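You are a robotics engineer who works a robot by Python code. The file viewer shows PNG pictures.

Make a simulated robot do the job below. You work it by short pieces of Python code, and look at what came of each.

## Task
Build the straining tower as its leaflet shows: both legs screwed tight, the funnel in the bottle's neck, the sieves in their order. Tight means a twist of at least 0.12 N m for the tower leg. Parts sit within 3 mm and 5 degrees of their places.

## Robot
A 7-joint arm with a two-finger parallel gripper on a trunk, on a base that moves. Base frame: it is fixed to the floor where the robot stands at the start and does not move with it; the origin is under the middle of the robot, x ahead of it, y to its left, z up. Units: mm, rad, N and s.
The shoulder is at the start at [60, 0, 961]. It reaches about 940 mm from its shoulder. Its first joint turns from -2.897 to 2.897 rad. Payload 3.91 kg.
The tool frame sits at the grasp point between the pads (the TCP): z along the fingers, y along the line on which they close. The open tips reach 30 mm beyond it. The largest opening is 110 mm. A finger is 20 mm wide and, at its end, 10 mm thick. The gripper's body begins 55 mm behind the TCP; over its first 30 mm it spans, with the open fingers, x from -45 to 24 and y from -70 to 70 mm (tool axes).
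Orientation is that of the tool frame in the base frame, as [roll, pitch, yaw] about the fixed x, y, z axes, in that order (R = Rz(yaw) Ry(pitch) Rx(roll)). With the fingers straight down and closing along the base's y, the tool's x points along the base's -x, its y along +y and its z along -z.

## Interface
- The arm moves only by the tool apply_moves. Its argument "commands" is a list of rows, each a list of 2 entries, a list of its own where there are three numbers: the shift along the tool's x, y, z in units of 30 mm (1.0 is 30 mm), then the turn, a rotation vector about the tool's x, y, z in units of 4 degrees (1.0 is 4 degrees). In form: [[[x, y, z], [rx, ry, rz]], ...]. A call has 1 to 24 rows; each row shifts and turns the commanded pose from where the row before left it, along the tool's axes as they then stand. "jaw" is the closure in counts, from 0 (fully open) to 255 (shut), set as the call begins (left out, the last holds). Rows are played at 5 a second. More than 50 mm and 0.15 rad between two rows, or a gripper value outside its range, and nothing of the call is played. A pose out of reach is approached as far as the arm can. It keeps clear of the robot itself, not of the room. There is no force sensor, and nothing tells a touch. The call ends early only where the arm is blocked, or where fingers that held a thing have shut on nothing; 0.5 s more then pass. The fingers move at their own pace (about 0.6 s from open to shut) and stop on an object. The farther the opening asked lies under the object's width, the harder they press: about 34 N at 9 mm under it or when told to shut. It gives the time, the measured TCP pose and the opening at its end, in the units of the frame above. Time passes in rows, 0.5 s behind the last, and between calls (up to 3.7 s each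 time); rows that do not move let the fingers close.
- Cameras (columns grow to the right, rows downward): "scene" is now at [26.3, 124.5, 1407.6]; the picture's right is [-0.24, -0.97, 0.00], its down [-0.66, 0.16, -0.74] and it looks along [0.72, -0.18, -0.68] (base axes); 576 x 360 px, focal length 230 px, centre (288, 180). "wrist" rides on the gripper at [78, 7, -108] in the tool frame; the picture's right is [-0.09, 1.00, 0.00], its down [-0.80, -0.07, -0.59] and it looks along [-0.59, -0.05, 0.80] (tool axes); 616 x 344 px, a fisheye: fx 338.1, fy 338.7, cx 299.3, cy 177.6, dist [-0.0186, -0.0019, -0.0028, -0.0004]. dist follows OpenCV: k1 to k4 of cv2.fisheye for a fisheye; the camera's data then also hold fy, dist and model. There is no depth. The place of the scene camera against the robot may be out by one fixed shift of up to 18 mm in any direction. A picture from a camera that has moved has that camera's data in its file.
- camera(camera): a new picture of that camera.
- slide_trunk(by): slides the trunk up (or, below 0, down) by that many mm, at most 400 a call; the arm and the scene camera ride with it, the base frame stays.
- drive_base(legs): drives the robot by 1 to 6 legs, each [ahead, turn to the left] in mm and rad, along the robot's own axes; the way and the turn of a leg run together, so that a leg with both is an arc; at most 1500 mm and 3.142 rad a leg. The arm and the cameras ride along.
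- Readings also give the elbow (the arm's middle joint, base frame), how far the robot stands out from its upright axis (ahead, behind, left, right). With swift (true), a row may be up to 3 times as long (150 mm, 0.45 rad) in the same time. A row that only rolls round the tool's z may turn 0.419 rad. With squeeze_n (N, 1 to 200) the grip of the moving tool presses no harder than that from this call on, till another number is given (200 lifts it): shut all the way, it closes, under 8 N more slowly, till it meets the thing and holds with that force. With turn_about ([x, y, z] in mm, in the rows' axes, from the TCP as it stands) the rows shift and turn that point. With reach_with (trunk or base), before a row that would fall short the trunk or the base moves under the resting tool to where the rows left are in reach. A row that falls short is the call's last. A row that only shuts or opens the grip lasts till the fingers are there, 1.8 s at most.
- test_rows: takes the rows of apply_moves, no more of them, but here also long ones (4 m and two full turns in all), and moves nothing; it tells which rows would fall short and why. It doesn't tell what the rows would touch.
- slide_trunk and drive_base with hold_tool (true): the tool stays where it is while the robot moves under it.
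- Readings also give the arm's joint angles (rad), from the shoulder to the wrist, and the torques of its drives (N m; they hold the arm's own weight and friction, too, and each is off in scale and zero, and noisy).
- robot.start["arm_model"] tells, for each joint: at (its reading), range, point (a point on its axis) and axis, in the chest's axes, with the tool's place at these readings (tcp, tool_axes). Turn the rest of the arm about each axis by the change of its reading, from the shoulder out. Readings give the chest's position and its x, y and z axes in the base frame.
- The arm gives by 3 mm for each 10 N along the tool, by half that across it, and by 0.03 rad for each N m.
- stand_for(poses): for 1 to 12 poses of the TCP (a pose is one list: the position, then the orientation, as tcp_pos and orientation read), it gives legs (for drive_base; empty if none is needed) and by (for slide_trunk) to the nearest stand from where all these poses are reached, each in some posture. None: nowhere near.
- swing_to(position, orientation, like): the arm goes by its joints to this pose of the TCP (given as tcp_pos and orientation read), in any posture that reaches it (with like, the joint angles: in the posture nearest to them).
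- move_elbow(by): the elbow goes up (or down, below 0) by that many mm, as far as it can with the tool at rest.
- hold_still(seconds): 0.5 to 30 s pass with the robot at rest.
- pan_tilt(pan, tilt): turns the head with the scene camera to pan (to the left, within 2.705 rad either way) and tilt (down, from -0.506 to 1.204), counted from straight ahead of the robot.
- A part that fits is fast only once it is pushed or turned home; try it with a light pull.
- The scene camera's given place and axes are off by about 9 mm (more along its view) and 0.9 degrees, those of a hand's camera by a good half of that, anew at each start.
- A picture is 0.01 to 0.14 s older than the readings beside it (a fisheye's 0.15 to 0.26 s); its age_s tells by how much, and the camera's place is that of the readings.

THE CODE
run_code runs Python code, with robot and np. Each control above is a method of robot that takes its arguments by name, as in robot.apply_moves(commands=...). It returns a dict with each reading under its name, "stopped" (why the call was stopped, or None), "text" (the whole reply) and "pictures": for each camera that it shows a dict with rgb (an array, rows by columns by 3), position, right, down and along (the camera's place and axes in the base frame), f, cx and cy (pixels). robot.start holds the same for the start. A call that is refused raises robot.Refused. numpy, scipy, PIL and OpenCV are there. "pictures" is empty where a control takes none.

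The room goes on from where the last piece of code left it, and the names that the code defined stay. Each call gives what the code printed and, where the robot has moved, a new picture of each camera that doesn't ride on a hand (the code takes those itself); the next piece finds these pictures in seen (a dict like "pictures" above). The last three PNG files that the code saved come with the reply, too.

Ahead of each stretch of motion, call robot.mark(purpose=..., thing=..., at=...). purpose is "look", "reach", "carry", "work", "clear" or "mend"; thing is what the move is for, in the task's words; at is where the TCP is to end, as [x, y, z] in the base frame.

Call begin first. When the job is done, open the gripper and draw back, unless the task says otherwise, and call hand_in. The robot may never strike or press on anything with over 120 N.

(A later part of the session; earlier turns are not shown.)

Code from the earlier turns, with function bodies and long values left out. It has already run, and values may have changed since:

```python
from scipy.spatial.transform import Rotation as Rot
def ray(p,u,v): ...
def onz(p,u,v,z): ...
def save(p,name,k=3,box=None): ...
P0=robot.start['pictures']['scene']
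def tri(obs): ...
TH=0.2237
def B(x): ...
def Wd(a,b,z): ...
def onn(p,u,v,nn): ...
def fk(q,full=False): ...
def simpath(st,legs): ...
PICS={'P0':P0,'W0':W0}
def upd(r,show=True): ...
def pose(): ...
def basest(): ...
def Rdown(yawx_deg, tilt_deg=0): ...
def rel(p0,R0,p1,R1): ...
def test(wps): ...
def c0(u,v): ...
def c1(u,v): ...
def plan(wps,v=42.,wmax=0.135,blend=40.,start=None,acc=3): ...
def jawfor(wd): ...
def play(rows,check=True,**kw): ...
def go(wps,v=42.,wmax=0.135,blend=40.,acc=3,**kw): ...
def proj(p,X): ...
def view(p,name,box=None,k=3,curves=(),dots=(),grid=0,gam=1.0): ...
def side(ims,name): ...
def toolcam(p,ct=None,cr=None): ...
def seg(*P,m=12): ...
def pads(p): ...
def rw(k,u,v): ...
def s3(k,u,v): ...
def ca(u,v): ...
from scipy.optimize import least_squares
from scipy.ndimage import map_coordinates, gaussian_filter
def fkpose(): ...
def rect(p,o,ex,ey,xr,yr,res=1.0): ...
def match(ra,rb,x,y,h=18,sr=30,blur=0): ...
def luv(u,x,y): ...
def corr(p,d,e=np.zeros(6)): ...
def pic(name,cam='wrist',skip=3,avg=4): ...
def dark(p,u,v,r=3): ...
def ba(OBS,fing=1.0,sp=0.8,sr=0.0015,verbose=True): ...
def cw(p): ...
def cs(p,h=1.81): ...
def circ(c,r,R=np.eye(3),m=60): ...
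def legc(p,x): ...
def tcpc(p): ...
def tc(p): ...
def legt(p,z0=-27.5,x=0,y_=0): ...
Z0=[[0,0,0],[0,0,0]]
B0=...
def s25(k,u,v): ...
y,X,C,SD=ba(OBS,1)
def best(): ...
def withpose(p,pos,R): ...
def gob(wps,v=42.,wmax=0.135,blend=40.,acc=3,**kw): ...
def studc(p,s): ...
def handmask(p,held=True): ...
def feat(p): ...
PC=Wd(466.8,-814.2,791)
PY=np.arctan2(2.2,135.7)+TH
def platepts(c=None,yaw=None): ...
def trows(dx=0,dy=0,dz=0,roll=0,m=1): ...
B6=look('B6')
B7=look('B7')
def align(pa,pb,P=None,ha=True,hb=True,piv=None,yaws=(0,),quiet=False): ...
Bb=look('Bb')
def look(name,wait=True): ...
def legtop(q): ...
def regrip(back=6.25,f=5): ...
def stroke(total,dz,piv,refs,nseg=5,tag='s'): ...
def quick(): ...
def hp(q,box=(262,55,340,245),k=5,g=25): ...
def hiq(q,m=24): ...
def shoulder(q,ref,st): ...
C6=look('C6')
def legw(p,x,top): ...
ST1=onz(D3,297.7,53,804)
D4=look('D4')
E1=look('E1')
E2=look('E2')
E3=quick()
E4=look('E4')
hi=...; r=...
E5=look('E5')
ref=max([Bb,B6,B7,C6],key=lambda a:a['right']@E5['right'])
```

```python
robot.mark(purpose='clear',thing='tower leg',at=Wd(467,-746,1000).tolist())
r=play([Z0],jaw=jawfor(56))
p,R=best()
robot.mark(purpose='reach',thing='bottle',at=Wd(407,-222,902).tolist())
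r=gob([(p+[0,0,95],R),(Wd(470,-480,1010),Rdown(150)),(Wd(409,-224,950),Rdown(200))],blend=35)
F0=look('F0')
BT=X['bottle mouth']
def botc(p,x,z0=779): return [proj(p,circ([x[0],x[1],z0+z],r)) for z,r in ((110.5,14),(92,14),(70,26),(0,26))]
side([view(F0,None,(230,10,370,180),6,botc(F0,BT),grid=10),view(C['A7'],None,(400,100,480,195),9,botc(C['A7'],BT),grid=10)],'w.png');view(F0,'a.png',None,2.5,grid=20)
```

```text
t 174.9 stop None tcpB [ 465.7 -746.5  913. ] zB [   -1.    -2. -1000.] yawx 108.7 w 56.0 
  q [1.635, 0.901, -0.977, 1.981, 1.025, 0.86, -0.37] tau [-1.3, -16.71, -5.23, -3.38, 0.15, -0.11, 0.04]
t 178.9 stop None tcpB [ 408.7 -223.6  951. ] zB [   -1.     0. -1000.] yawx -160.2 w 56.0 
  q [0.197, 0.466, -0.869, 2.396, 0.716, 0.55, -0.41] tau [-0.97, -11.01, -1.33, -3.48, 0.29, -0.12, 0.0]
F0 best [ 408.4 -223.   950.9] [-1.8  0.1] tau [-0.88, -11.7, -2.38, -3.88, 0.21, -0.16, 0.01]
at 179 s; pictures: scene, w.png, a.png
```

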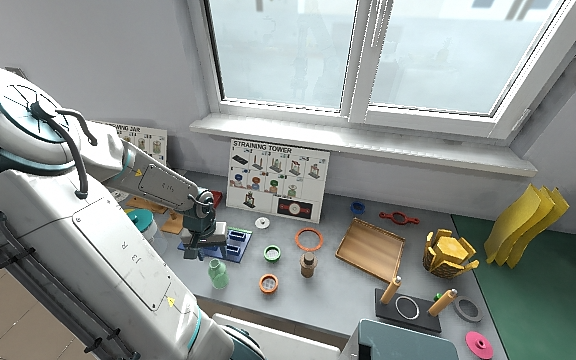

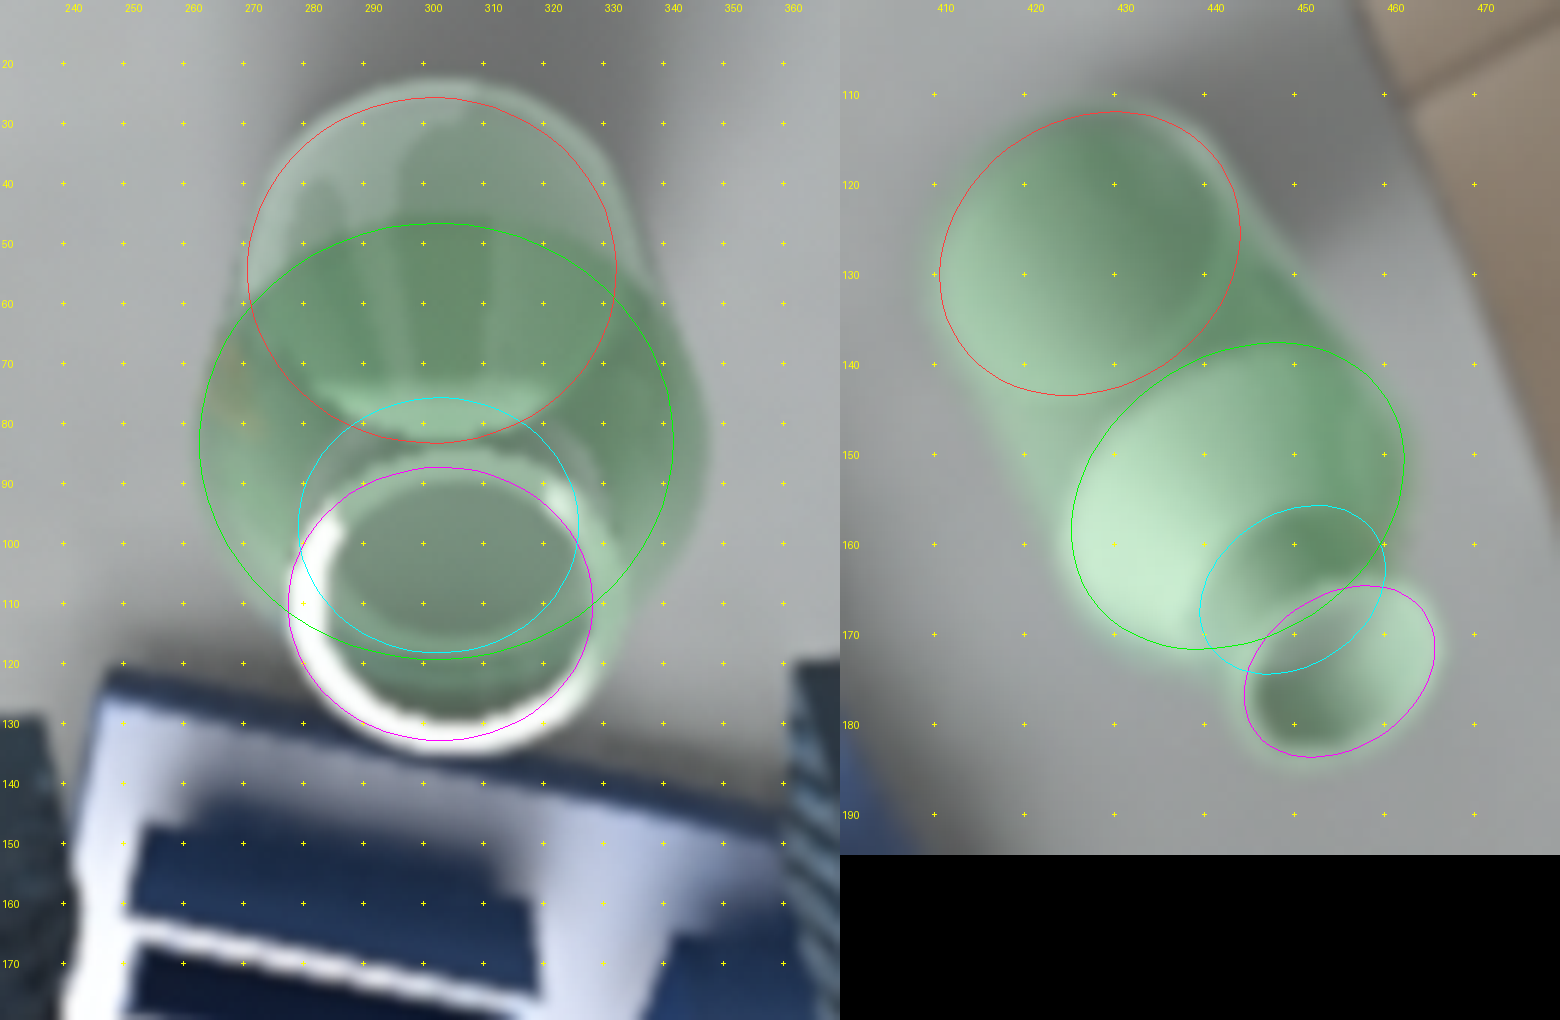

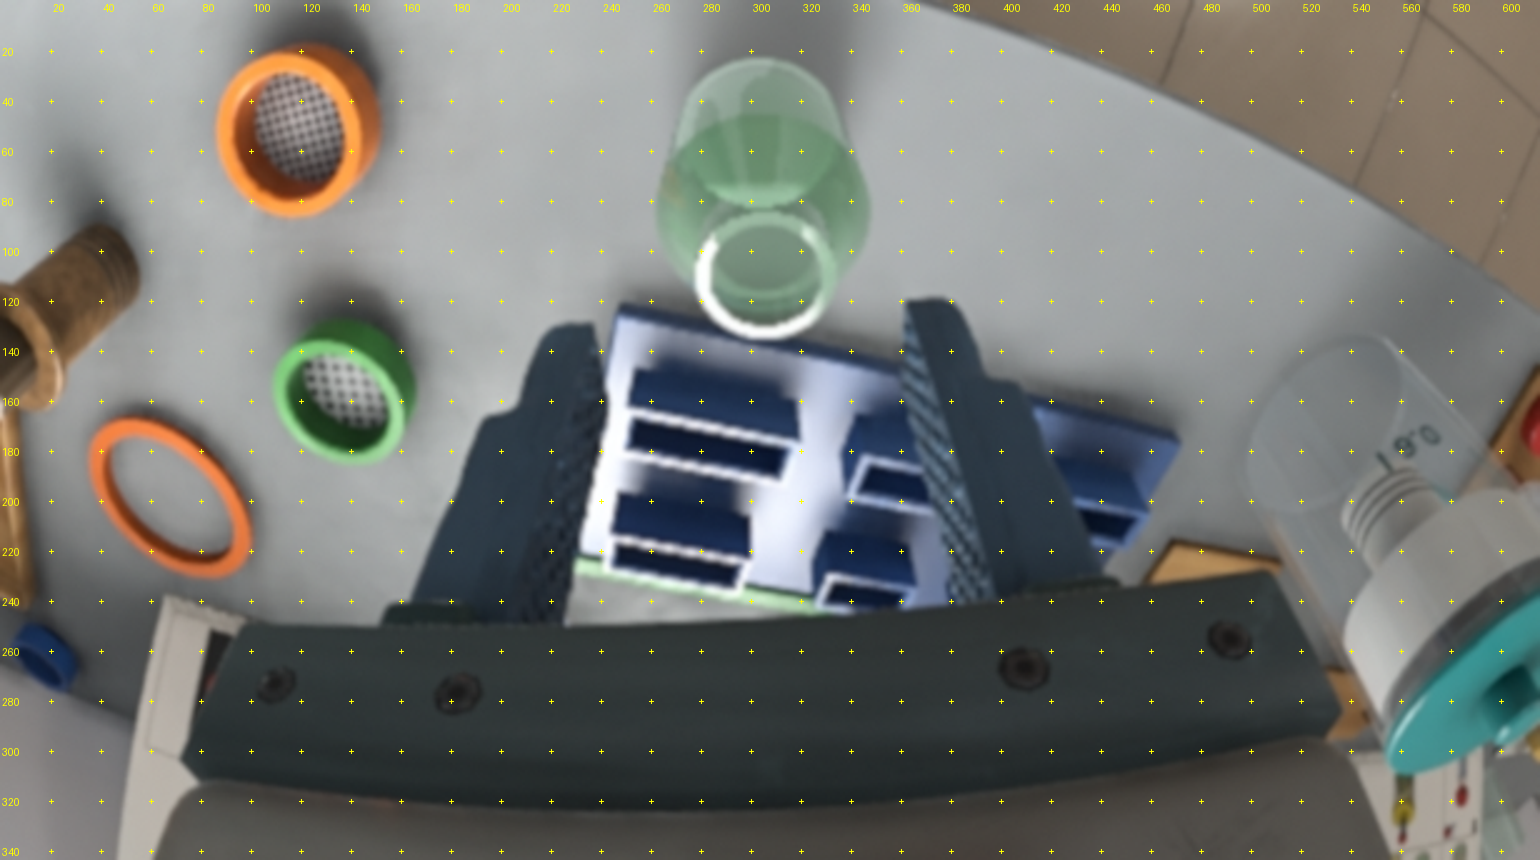

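```python
def edgepts(p,img,c,r_,sign,R=np.eye(3),ang=(0,360),sr=4,mask=None,m=72):
    a=np.radians(np.linspace(ang[0],ang[1],m,endpoint=False));D=np.outer(np.cos(a),R[:,0])+np.outer(np.sin(a),R[:,1]);T=-np.outer(np.sin(a),R[:,0])+np.outer(np.cos(a),R[:,1])
    u=proj(p,c+r_*D);tt=proj(p,c+r_*D+.1*T)-u;nn=np.c_[tt[:,1],-tt[:,0]];nn/=np.linalg.norm(nn,axis=1)[:,None]
    nn*=np.sign(((proj(p,c+(r_+.1)*D)-u)*nn).sum(1))[:,None]
    s=np.arange(-sr,sr+.01,.25);out=[];st=[]
    for ui,ni in zip(u,nn):
        if not(3<ui[0]<p['rgb'].shape[1]-4 and 3<ui[1]<p['rgb'].shape[0]-4): continue
        if mask is not None and mask[int(ui[1]),int(ui[0])]: continue
        pr=map_coordinates(img,(ui+np.outer(s,ni)).T[::-1],order=1,mode='nearest');g=gaussian_filter(pr,2.5,order=1)*sign
        j=g.argmax()
        if 0<j<len(s)-1: out.append(ui+ni*s[j]);st.append(g[j])
    out=np.array(out).reshape(-1,2);st=np.array(st);return out[st>.3*np.median(st)] if len(st) else out
def rays(p,U): return np.array([ray(p,*u)[1] for u in U])
def fitcirc(p,img,c,r_,sign,fixr=False,R=np.eye(3),it=3,**kw):
    c=np.array(c,float);kw=dict(kw)
    for i in range(it):
        U=edgepts(p,img,c,r_,sign,R=R,**kw);d=rays(p,U);o=np.array(p['position'])
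        P=(o+d*(((c-o)@R[:,2])/(d@R[:,2]))[:,None]-c)@R[:,:2]
        s=least_squares(lambda x:np.linalg.norm(P-x[:2],axis=1)-(r_ if fixr else x[2]),[0,0,r_],loss='cauchy',f_scale=.3)
        c=c+R[:,:2]@s.x[:2];r_=r_ if fixr else s.x[2];kw['sr']=min(kw.get('sr',4),3)
    return c,round(float(r_),2),round(float(np.median(np.abs(s.fun))),2),len(U)
gray=lambda p:p['rgb'].astype(float).mean(2)
for q in (C6,B6,D4,E4,B7):
    for rr,sg in ((33,-1),(29.5,1)):
        c,*o=fitcirc(q,gray(q),np.r_[PC[:2],797],rr,sg,mask=handmask(q),sr=3);print(B(c),o)
c,*o=fitcirc(F0,gray(F0),np.r_[BT[:2],779],27.5,-1,ang=(120+13,280+13));print('foot',B(c),o)
BT=onz(F0,305.3,110.3,889.5);print(B(BT))
r=gob([(np.r_[BT[:2],902],Rdown(200))],v=22)
r=play([Z0],jaw=255,squeeze_n=15)
F1=look('F1',wait=False)
def bott(p,x=0,y_=0): return [proj(tc(p),circ([x,y_,902-779-z],r)) for z,r in ((110.5,15.3),(92,15.3),(70,28),(0,28))]
view(F1,'w.png',(220,20,390,180),6,bott(F1),grid=10)
```

```text
[ 466.8 -814.2  797. ] [33.23, 0.18, 72]
[ 467.7 -814.9  797. ] [28.59, 0.18, 72]
[ 469.7 -814.2  797. ] [33.28, 0.0, 38]
[ 470.3 -814.8  797. ] [28.48, 0.39, 40]
[ 467.8 -813.   797. ] [33.08, 0.03, 25]
[ 468.2 -812.2  797. ] [27.68, 0.06, 23]
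[ 467.8 -812.7  797. ] [33.2, 0.02, 27]
[ 468.2 -812.4  797. ] [28.21, 0.14, 25]
[ 470.3 -815.3  797. ] [33.13, 0.09, 44]
[ 471.3 -815.2  797. ] [28.69, 0.1, 44]
foot [ 404.7 -220.9  779. ] [26.92, 0.17, 72]
[ 406.3 -220.8  889.5]
t 180.9 stop None tcpB [ 407.6 -222.   902.4] zB [   -1.     0. -1000.] yawx -159.9 w 56.0 
  q [0.368, 0.564, -0.663, 2.405, 0.909, 0.431, -0.581] tau [-1.29, -13.37, -1.9, -2.83, 0.21, -0.08, -0.04]
t 182.7 stop None tcpB [ 407.7 -221.7  902.8] zB [   -1.     0. -1000.] yawx -159.9 w 30.5 
  q [0.367, 0.564, -0.663, 2.403, 0.908, 0.431, -0.579] tau [-1.8, -12.26, -1.99, -2.84, 0.01, -0.04, 0.02]
F1 best [ 408.1 -221.6  903. ] [-0.4  0.1] tau [-1.8, -12.26, -1.99, -2.84, 0.01, -0.04, 0.02]
at 183 s; pictures: scene, w.png
```

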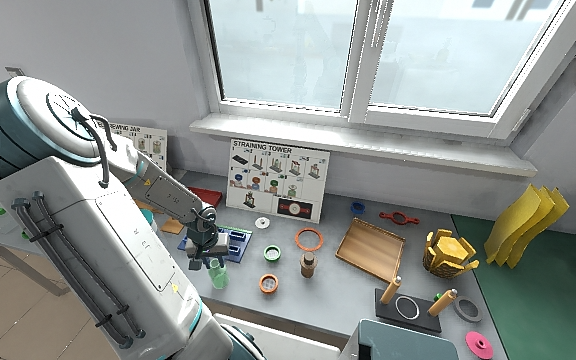

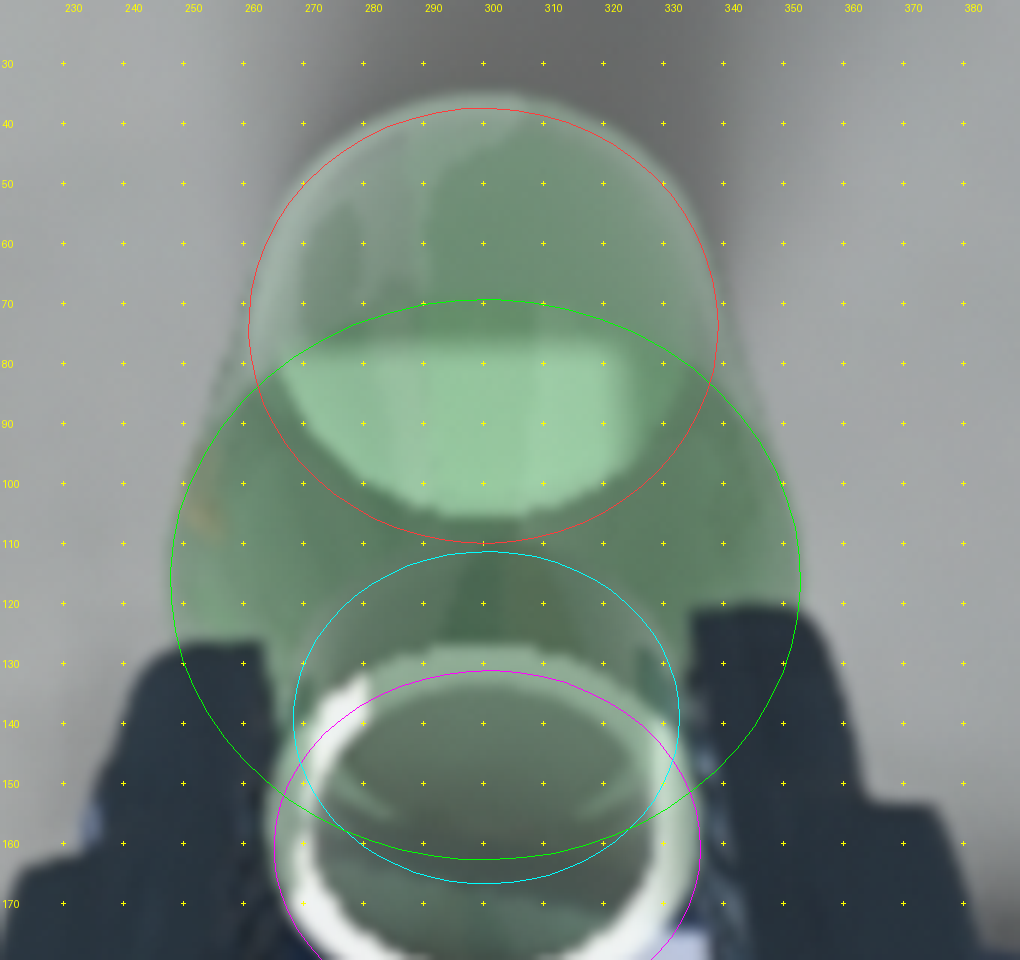

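```python
PC=Wd(467.8,-814,791)
robot.mark(purpose='carry',thing='bottle',at=[float(PC[0]),float(PC[1]),915])
p,R=best();Rt=Rdown(180);tg=PC-1.6*Rt[:,0]
r=gob([(p+[0,0,70],R),(Wd(470,-450,1070),Rdown(192)),(Wd(470,-660,1100),Rdown(184)),(np.r_[tg[:2],1100],Rt),(np.r_[tg[:2],945],Rt)],blend=40)
F2=look('F2')
def ringc(p,c=None): c=PC if c is None else c;return [proj(p,circ([c[0],c[1],797],r_)) for r_ in (29,33)]
c,*o=fitcirc(F2,gray(F2),np.r_[PC[:2],797],33.2,-1,fixr=True,ang=(100+13,260+13),sr=4);print(B(c),o)
view(F2,'w.png',(150,10,450,200),5,bott(F2,1.6)+ringc(F2),grid=10)
```

```text
t 187.8 stop None tcpB [ 469.7 -813.7  944.1] zB [    1.     1. -1000.] yawx -179.8 w 30.4 
  q [1.857, 0.834, -0.843, 1.791, 0.792, 0.894, -1.487] tau [-1.65, -19.11, -5.39, -4.59, 0.02, -0.03, 0.11]
F2 best [ 469.8 -813.5  943.9] [0.3 0.3] tau [-1.38, -18.72, -5.07, -5.01, 0.05, -0.12, 0.04]
[ 468.3 -814.6  797. ] [33.2, 0.0, 72]
at 188 s; pictures: scene, w.png
```

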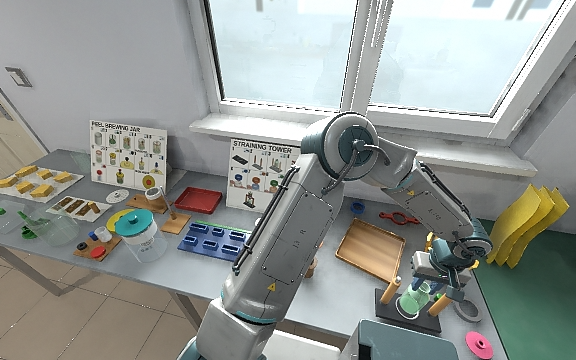

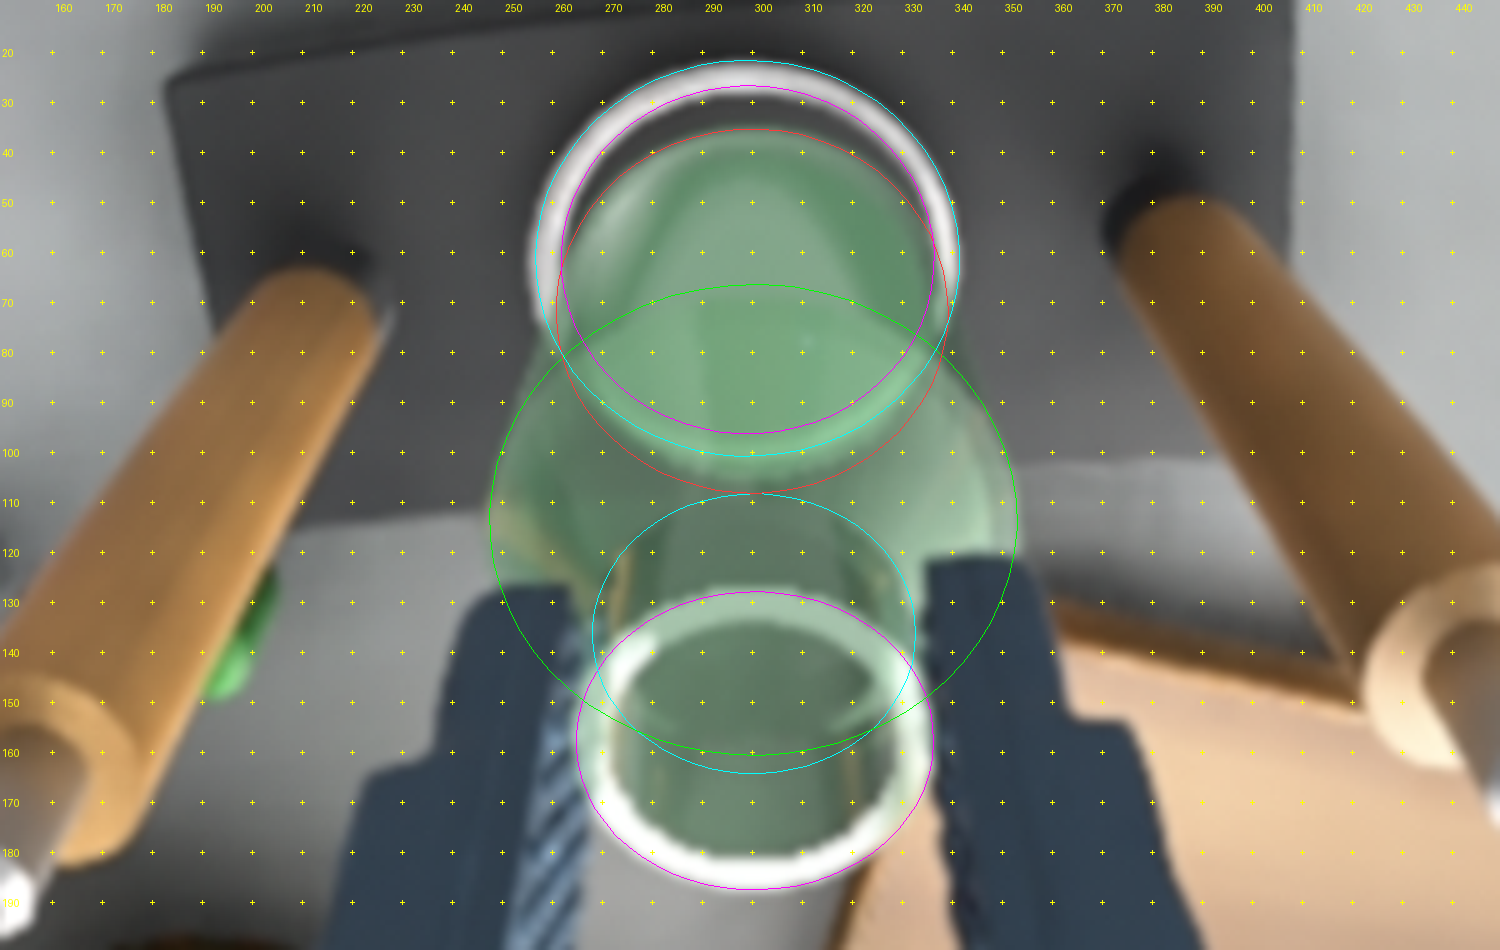

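```python
PC=np.r_[c[:2],791];tg=PC-1.6*Rt[:,0]
r=gob([(np.r_[tg[:2],930],Rt),(np.r_[tg[:2],914],Rt)],v=7,blend=3)
F3=look('F3')
view(F3,'w.png',(150,10,450,200),5,bott(F3,1.6)+ringc(F3))
```

```text
t 189.8 stop None tcpB [ 470.6 -815.4  919.2] zB [   -1.    -2. -1000.] yawx -179.9 w 30.5 
  q [1.887, 0.876, -0.803, 1.787, 0.826, 0.852, -1.508] tau [-0.18, -13.89, -3.21, -3.14, 0.04, -0.4, 0.06]
F3 best [ 471.  -814.8  919.1] [0.9 0.3] tau [-1.27, -14.33, -3.33, -2.57, 0.0, -0.51, 0.07]
at 190 s; pictures: scene, w.png
```

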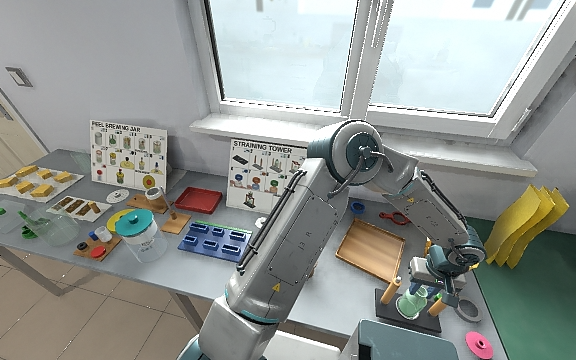

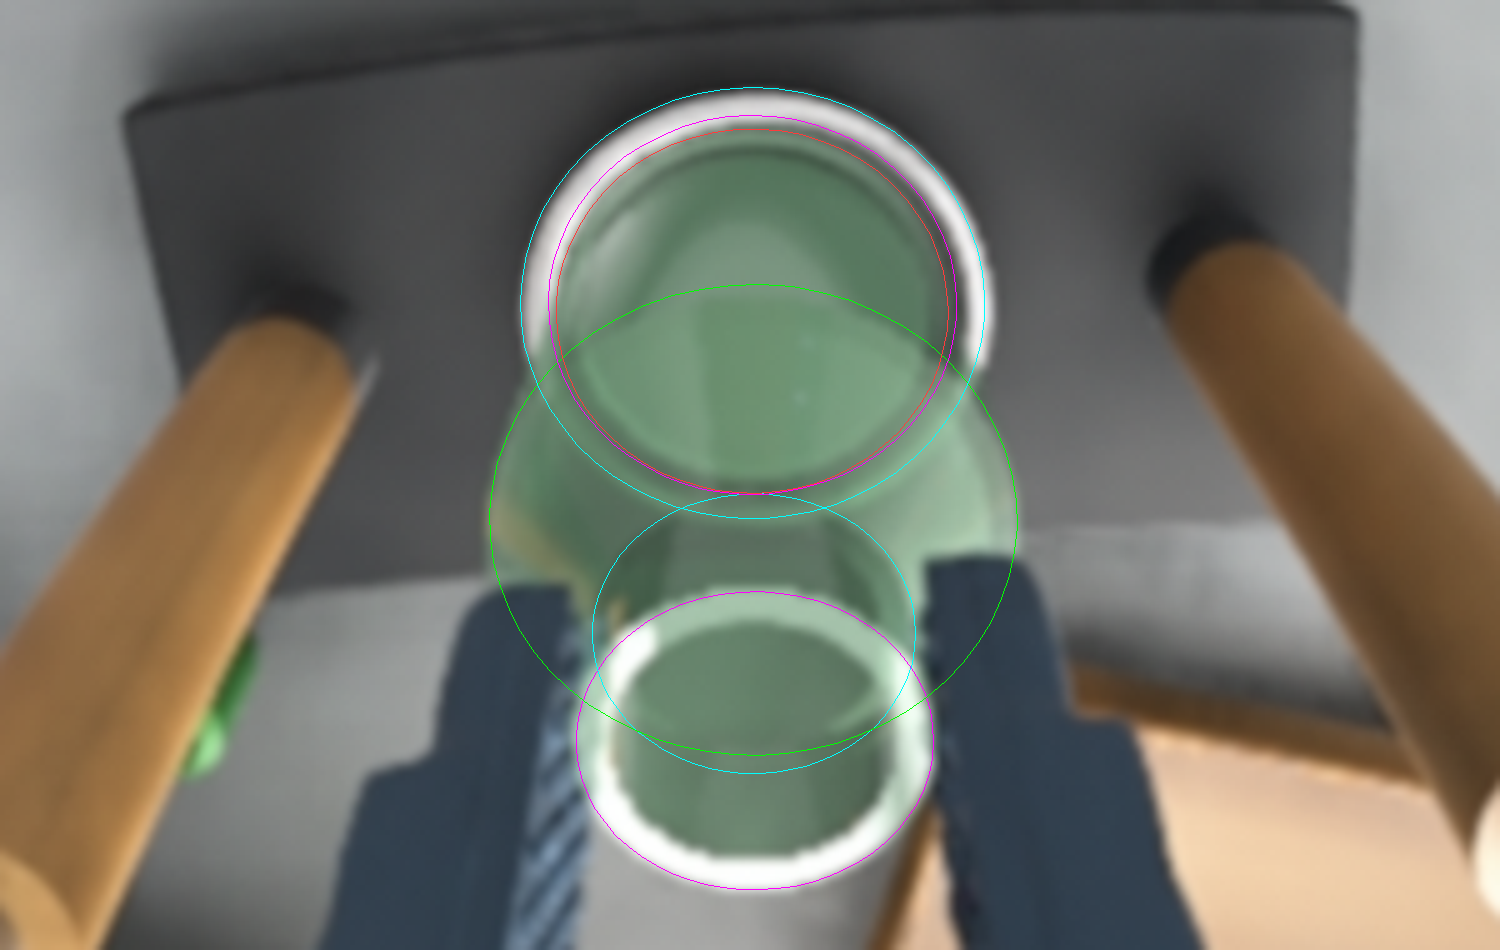

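```python
for q in (F2,F3):
    for rr,sg in ((33.2,-1),(28.7,1)):
        c,*o=fitcirc(q,gray(q),np.r_[PC[:2],797],rr,sg,ang=(85+13,275+13),sr=3);print(B(c),o,'tool',q['bR'].T@(c-q['bp']))
F3h=pic('F3h',skip=0,avg=16)
view(F3h,'w.png',(245,18,360,125),10,grid=5)
grn=lambda p:p['rgb'][...,1].astype(float)-.5*p['rgb'][...,0]-.5*p['rgb'][...,2]
for img in (gray(F2),grn(F2)):
    c,*o=fitcirc(tc(F2),img,np.array([1.6,0,124.]),27.7,-1,ang=(-60,60),sr=2.5,fixr=True);print(c,o)
Ps=pic('P9','scene',skip=0,avg=8);Pc=cs(Ps)
pl=lambda z:proj(Pc,PC*[1,1,0]+Rot.from_euler('z',PY).apply(seg([-41,-88.7,z],[41,-88.7,z],[41,88.7,z],[-41,88.7,z],[-41,-88.7,z])))
side([view(Pc,None,(365,275,455,340),11,[pl(792),pl(779)]),view(P0,None,(410,143,475,182),12)],'a.png')
```

```text
[ 468.5 -814.6  797. ] [33.32, 0.01, 72] tool [  1.3  -1.2 146.9]
[ 469.3 -813.8  797. ] [29.59, 0.16, 72] tool [  0.5  -0.4 146.9]
[ 469.6 -814.   797. ] [33.37, 0.01, 72] tool [  1.5   0.8 122.1]
[ 469.8 -813.3  797. ] [29.53, 0.16, 71] tool [  1.3   1.4 122.1]
[  1.8   0.3 124. ] [27.7, 0.01, 72]
[  2.    0.1 124. ] [27.7, 0.01, 72]
at 190 s; pictures: w.png, a.png
```

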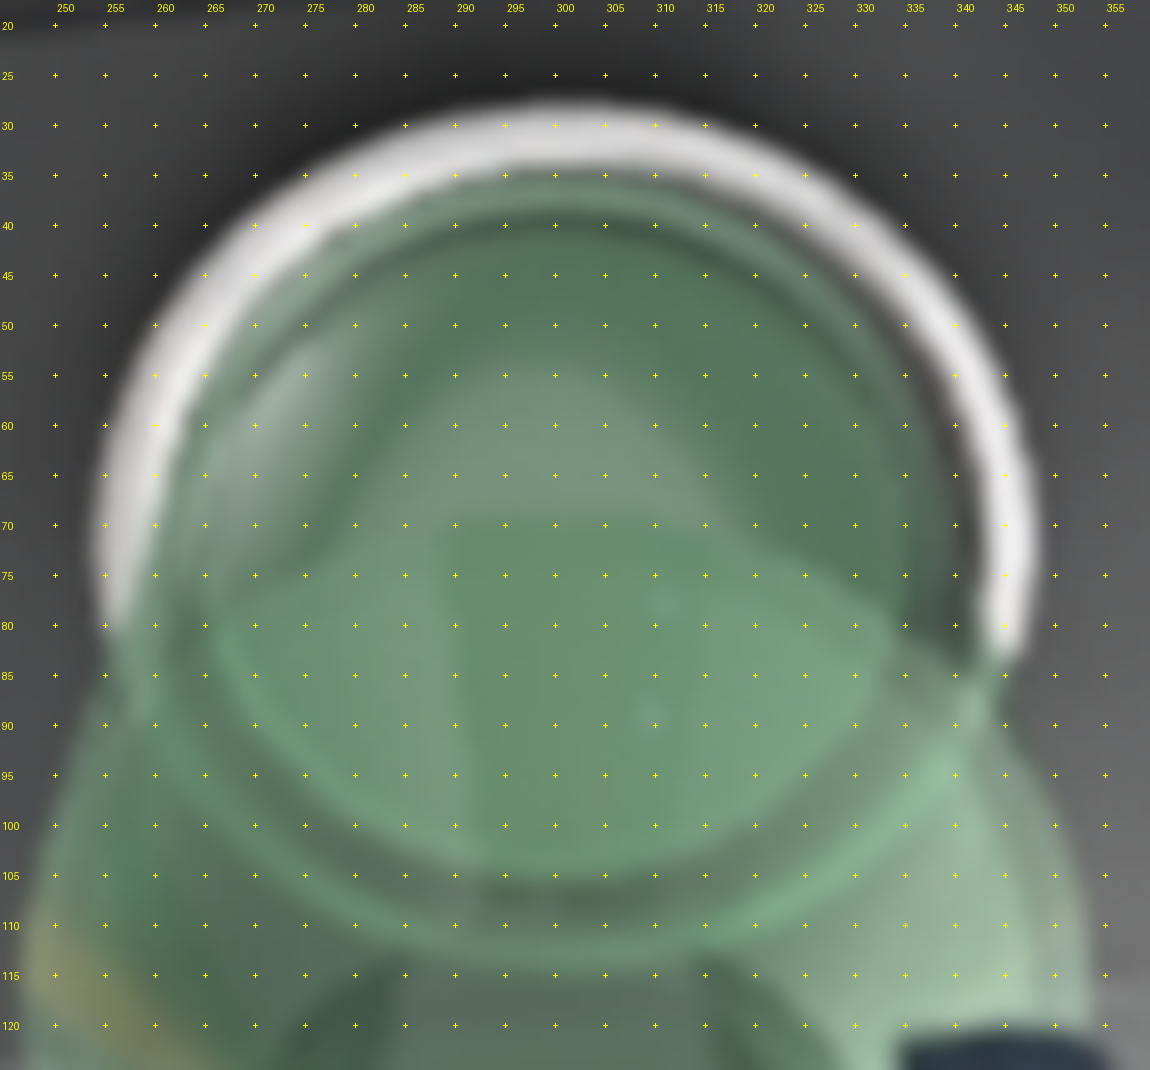

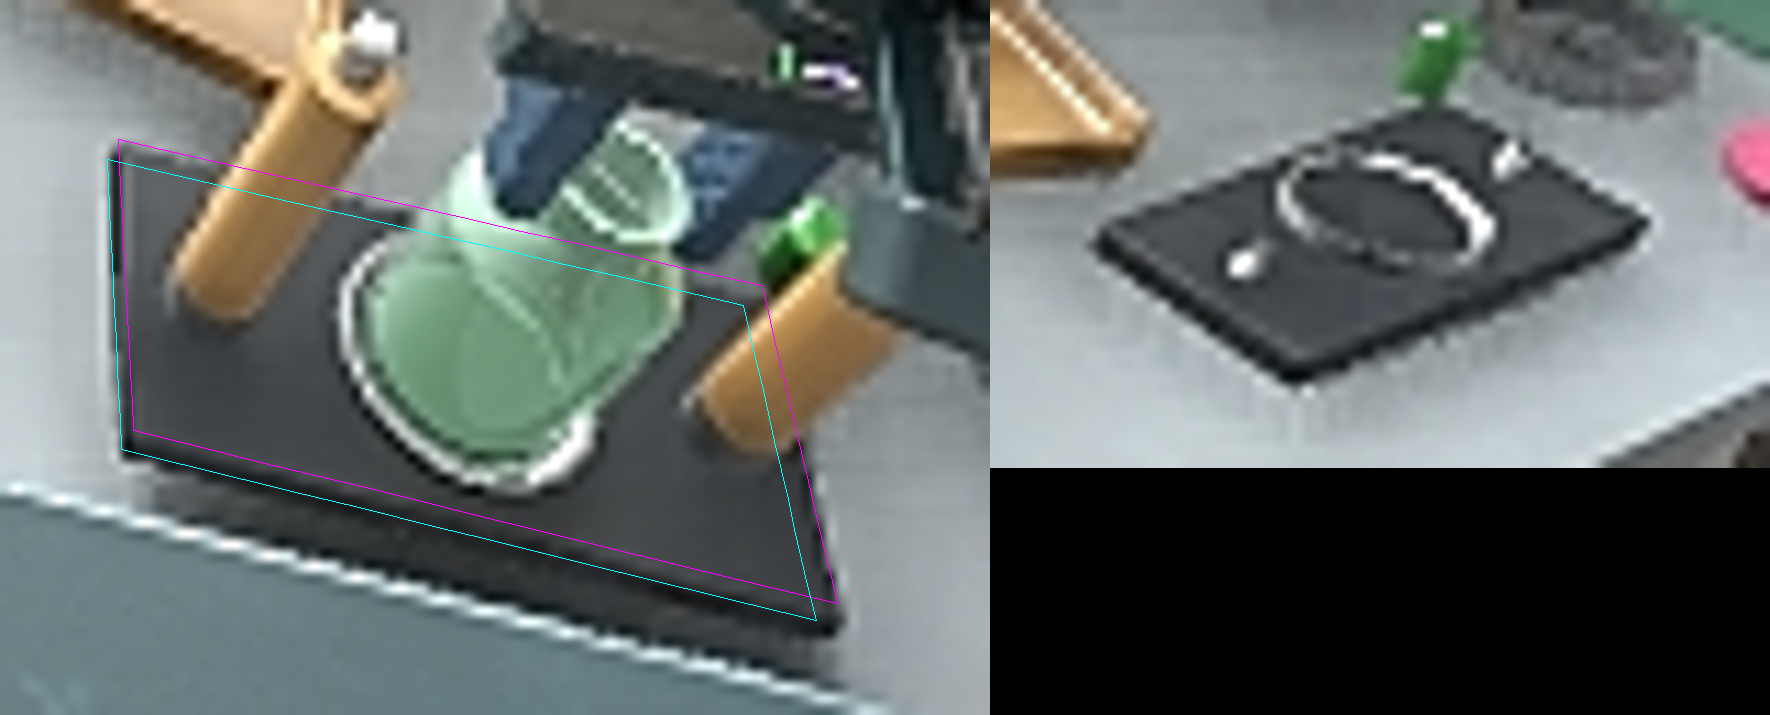

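```python
robot.mark(purpose='clear',thing='bottle',at=[float(PC[0]),float(PC[1]),1010])
r=play(trows(dy=0.7,dz=-4.5,m=1))
r=play([Z0],jaw=jawfor(56))
p,R=best()
r=gob([(p+[0,0,95],R)])
G0=look('G0');view(G0,'w.png',None,3,ringc(G0),grid=20)
P9=cs(PICS['P9']);P0c=cs(P0,0)
sl,e=tri([(C['L2'],*rw('L2',342,372)[1:]),(C['L1'],*s3('L1',1684,640)[1:]),(P0c,*s3('P0',549,308)[1:])]);print('sill lower front corner',B(sl),e)
print('wall',B(onz(C['L2'],*rw('L2',600,802)[1:],779)),B(onz(C['B0'],*s25('B0',230,470),779)),B(onz(C['B2'],*s3('B2',200,806)[1:],779)))
h1=onz(C['B0'],*dark(B0,*s25('B0',374,494),4),787);h2=onz(C['B0'],*dark(B0,*s25('B0',228,358),4),787);print(B(h1),B(h2))
view(P9,'a.png',(340,140,500,300),6)
```

```text
t 190.7 stop None tcpB [ 470.8 -815.8  919.2] zB [   -1.     1. -1000.] yawx -179.9 w 30.4 
  q [1.887, 0.874, -0.803, 1.787, 0.822, 0.853, -1.508] tau [-1.35, -18.69, -4.79, -4.53, 0.0, -0.15, 0.03]
t 191.3 stop None tcpB [ 470.5 -815.1  919.1] zB [   -1.     1. -1000.] yawx -179.9 w 55.6 
  q [1.885, 0.873, -0.803, 1.791, 0.824, 0.85, -1.508] tau [-1.25, -18.51, -5.08, -4.36, 0.08, -0.03, 0.07]
t 192.8 stop None tcpB [ 469.6 -815.2 1014.2] zB [   -1.     1. -1000.] yawx -179.8 w 55.6 
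  q [1.808, 0.738, -0.934, 1.745, 0.688, 1.021, -1.415] tau [-1.28, -16.75, -4.16, -5.32, 0.14, -0.1, 0.02]
G0 best [ 469.9 -815.3 1013.6] [0.4 0.3] tau [-1.63, -16.88, -4.59, -5.35, 0.19, -0.14, -0.04]
sill lower front corner [ 876.   110.2 1056.8] [1.7, 1.3, 1.3]
wall [919.7  33.4 779. ] [ 941.3 -843.9  779. ] [ 848.6 -497.5  779. ]
[ 847.4 -764.2  787. ] [ 851.1 -899.3  787. ]
at 193 s; pictures: scene, w.png, a.png
```

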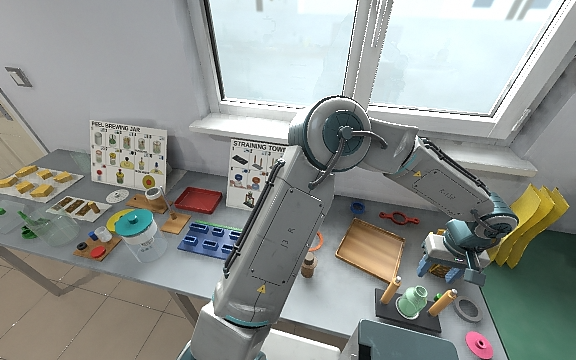

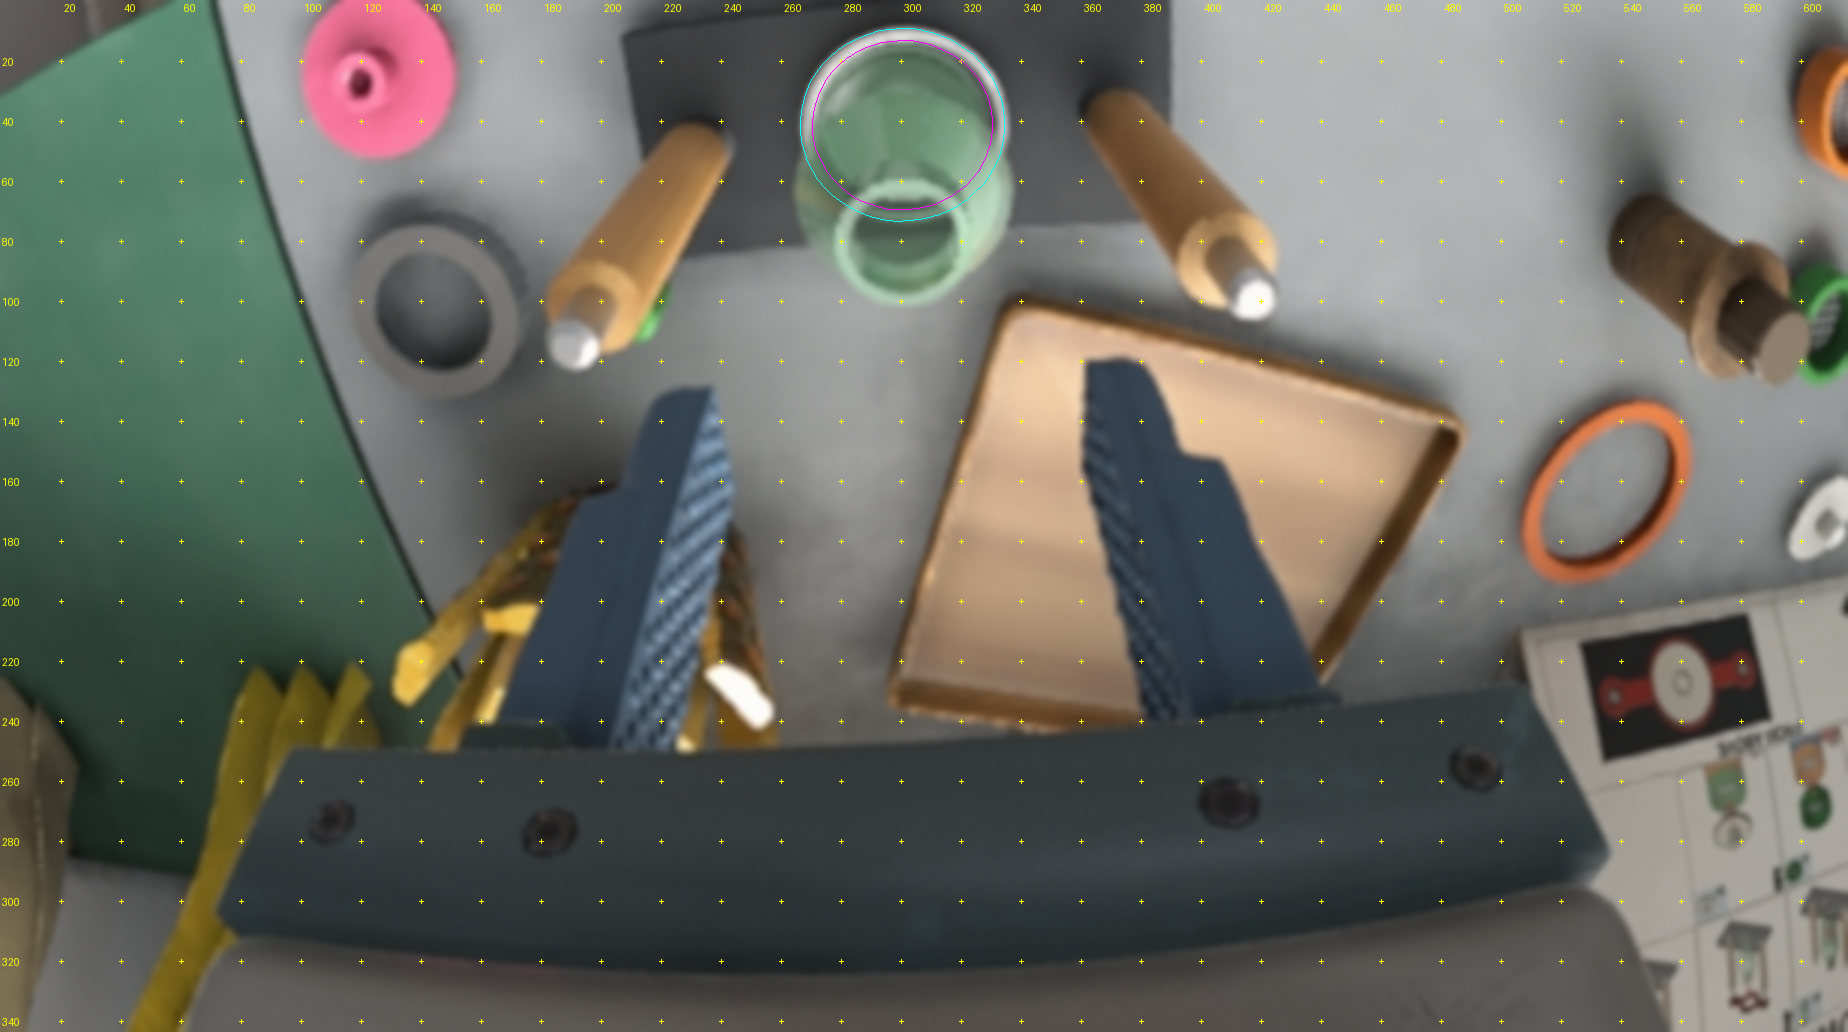

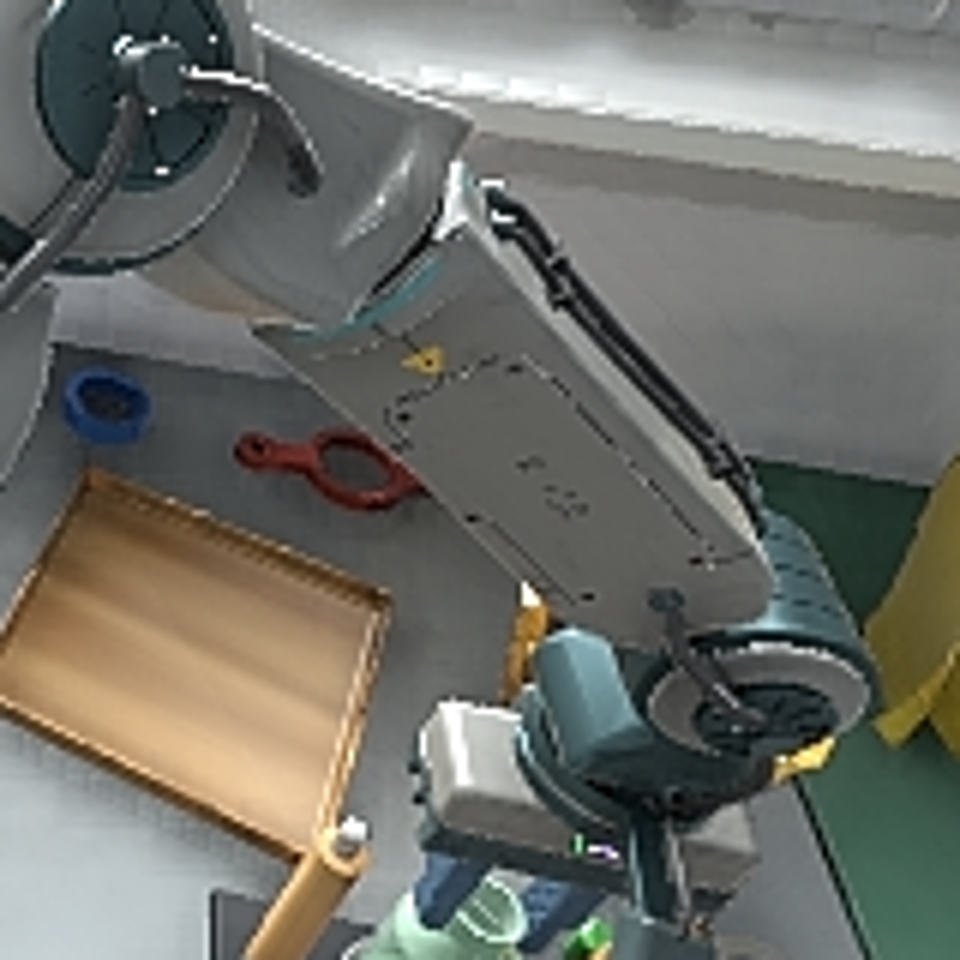

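```python
BR=(h1+h2)/2
robot.mark(purpose='reach',thing='bridge',at=[float(BR[0]),float(BR[1]),812])
r=upd(robot.drive_base(legs=[[-180,0]],hold_tool=True));print(basest())
def tcp_for(c,R,xt,zt): return np.array(c)-R@np.array([xt,0,zt])
for yw,mid in ((316.5,250),(46.5,115)):
    Rg=Rdown(yw,-25);g=tcp_for(np.r_[BR[:2],780.5],Rg,-10,30);g2=tcp_for(np.r_[PC[:2],927],Rg,-10,30)
    print(B(g),B(Rg[:,2])*100)
    test([(Wd(600,-790,980),Rdown(mid,-10)),(g-60*Rg[:,2],Rg),(g,Rg),(g-100*Rg[:,2],Rg),(g2+[0,0,60],Rg),(g2,Rg)])
```

```text
t 197.5 stop None tcpB [ 468.4 -816.1 1013.1] zB [   -1.     1. -1000.] yawx -179.9 w 55.6 
  q [1.286, 0.49, -1.058, 2.171, 0.604, 0.812, -1.15] tau [-0.98, -10.94, -2.72, -5.94, 0.11, -0.05, 0.05]
(np.float64(141.89856830001068), np.float64(-659.2037972542385), 1.5813)
[ 846.6 -829.3  811.9] [ 30.7 -29.1 -90.6]
every row is in reach
[ 846.7 -834.4  811.9] [ 29.1  30.7 -90.6]
every row is in reach
at 198 s; pictures: scene
```

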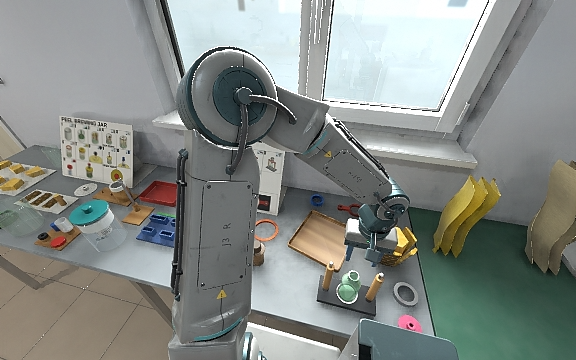

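```python
for nm,o in dict(leafA1=[(G0,*s3('G0',760,722)[1:]),(C['B0'],*s25('B0',410,270)),(C['B1'],*s3('B1',432,714)[1:]),(C['B2'],*s3('B2',160,287)[1:])],
  leafA2=[(G0,*s3('G0',718,670)[1:]),(C['B0'],*s25('B0',425,213)),(C['B1'],*s3('B1',446,657)[1:]),(C['B2'],*s3('B2',230,232)[1:])],
  leafB=[(C['B0'],*s25('B0',368,312)),(C['B1'],*s3('B1',385,743)[1:]),(C['B2'],*s3('B2',88,297)[1:])],
  tray=[(G0,*s3('G0',891,708)[1:]),(C['B0'],*s25('B0',400,338)),(C['B2'],*s3('B2',138,284)[1:])],
  pin1=[(G0,418,99.3),(E5,*s25('E5',755,598))]).items():
    x,e=tri(o);print(nm,B(x),e)
print(B(onz(G0,418,99.3,945.5)),B(onz(G0,190.3,115.8,945.5)),B(onz(C['B2'],*s3('B2',168,655)[1:],795)))
```

```text
leafA1 [ 637.5 -875.3  887.9] [1.4, 1.6, 1.2, 0.8]
leafA2 [ 616.  -887.1  884.5] [0.7, 0.4, 0.4, 0.3]
leafB [ 673.1 -871.4  880.2] [0.3, 1.1, 0.8]
tray [ 727.4 -838.5  801.2] [0.6, 1.0, 0.6]
pin1 [ 467.5 -746.3  945.9] [0.2, 0.2]
[ 467.9 -746.1  945.5] [ 468.8 -880.9  945.5] [ 790.4 -647.6  795. ]
at 198 s; pictures: none, as the robot has not moved
```

```python
PIN1=onz(G0,418,99.3,945.5);PIN2=onz(G0,190.3,115.8,945.5)
Rg=Rdown(316.5,-25)
r=gob([(Wd(620,-745,980),Rdown(262,-12)),(Wd(750,-742,892),Rg),(Wd(819,-806,845),Rg)],jaw=jawfor(82),blend=60)
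H0=look('H0')
def bridgec(p,c,yaw,ro=31,ri=23,R0=np.eye(3)):
    a=R0@np.array([-np.sin(yaw),np.cos(yaw),0])
    return [proj(p,circ(c,ro,R0)),proj(p,circ(c,ri,R0))]+[proj(p,circ(c+s*67.6*a,r_,R0)) for s in(1,-1) for r_ in (6,12)]
view(H0,'w.png',None,3,bridgec(H0,BR,TH+np.radians(1.6)),grid=20,gam=.7)
```

```text
t 202.6 stop None tcpB [ 819.4 -807.   845.6] zB [ 302. -289. -909.] yawx -43.6 w 81.7 
  q [1.653, 1.126, -0.297, 1.234, 0.058, 0.438, -2.578] tau [-1.71, -24.13, -2.11, -6.17, 0.0, -0.56, 0.04]
H0 best [ 818.1 -806.7  845.6] [ 302.9 -290.1] tau [-1.46, -24.51, -1.7, -6.07, 0.03, -0.55, 0.04]
at 203 s; pictures: scene, w.png
```

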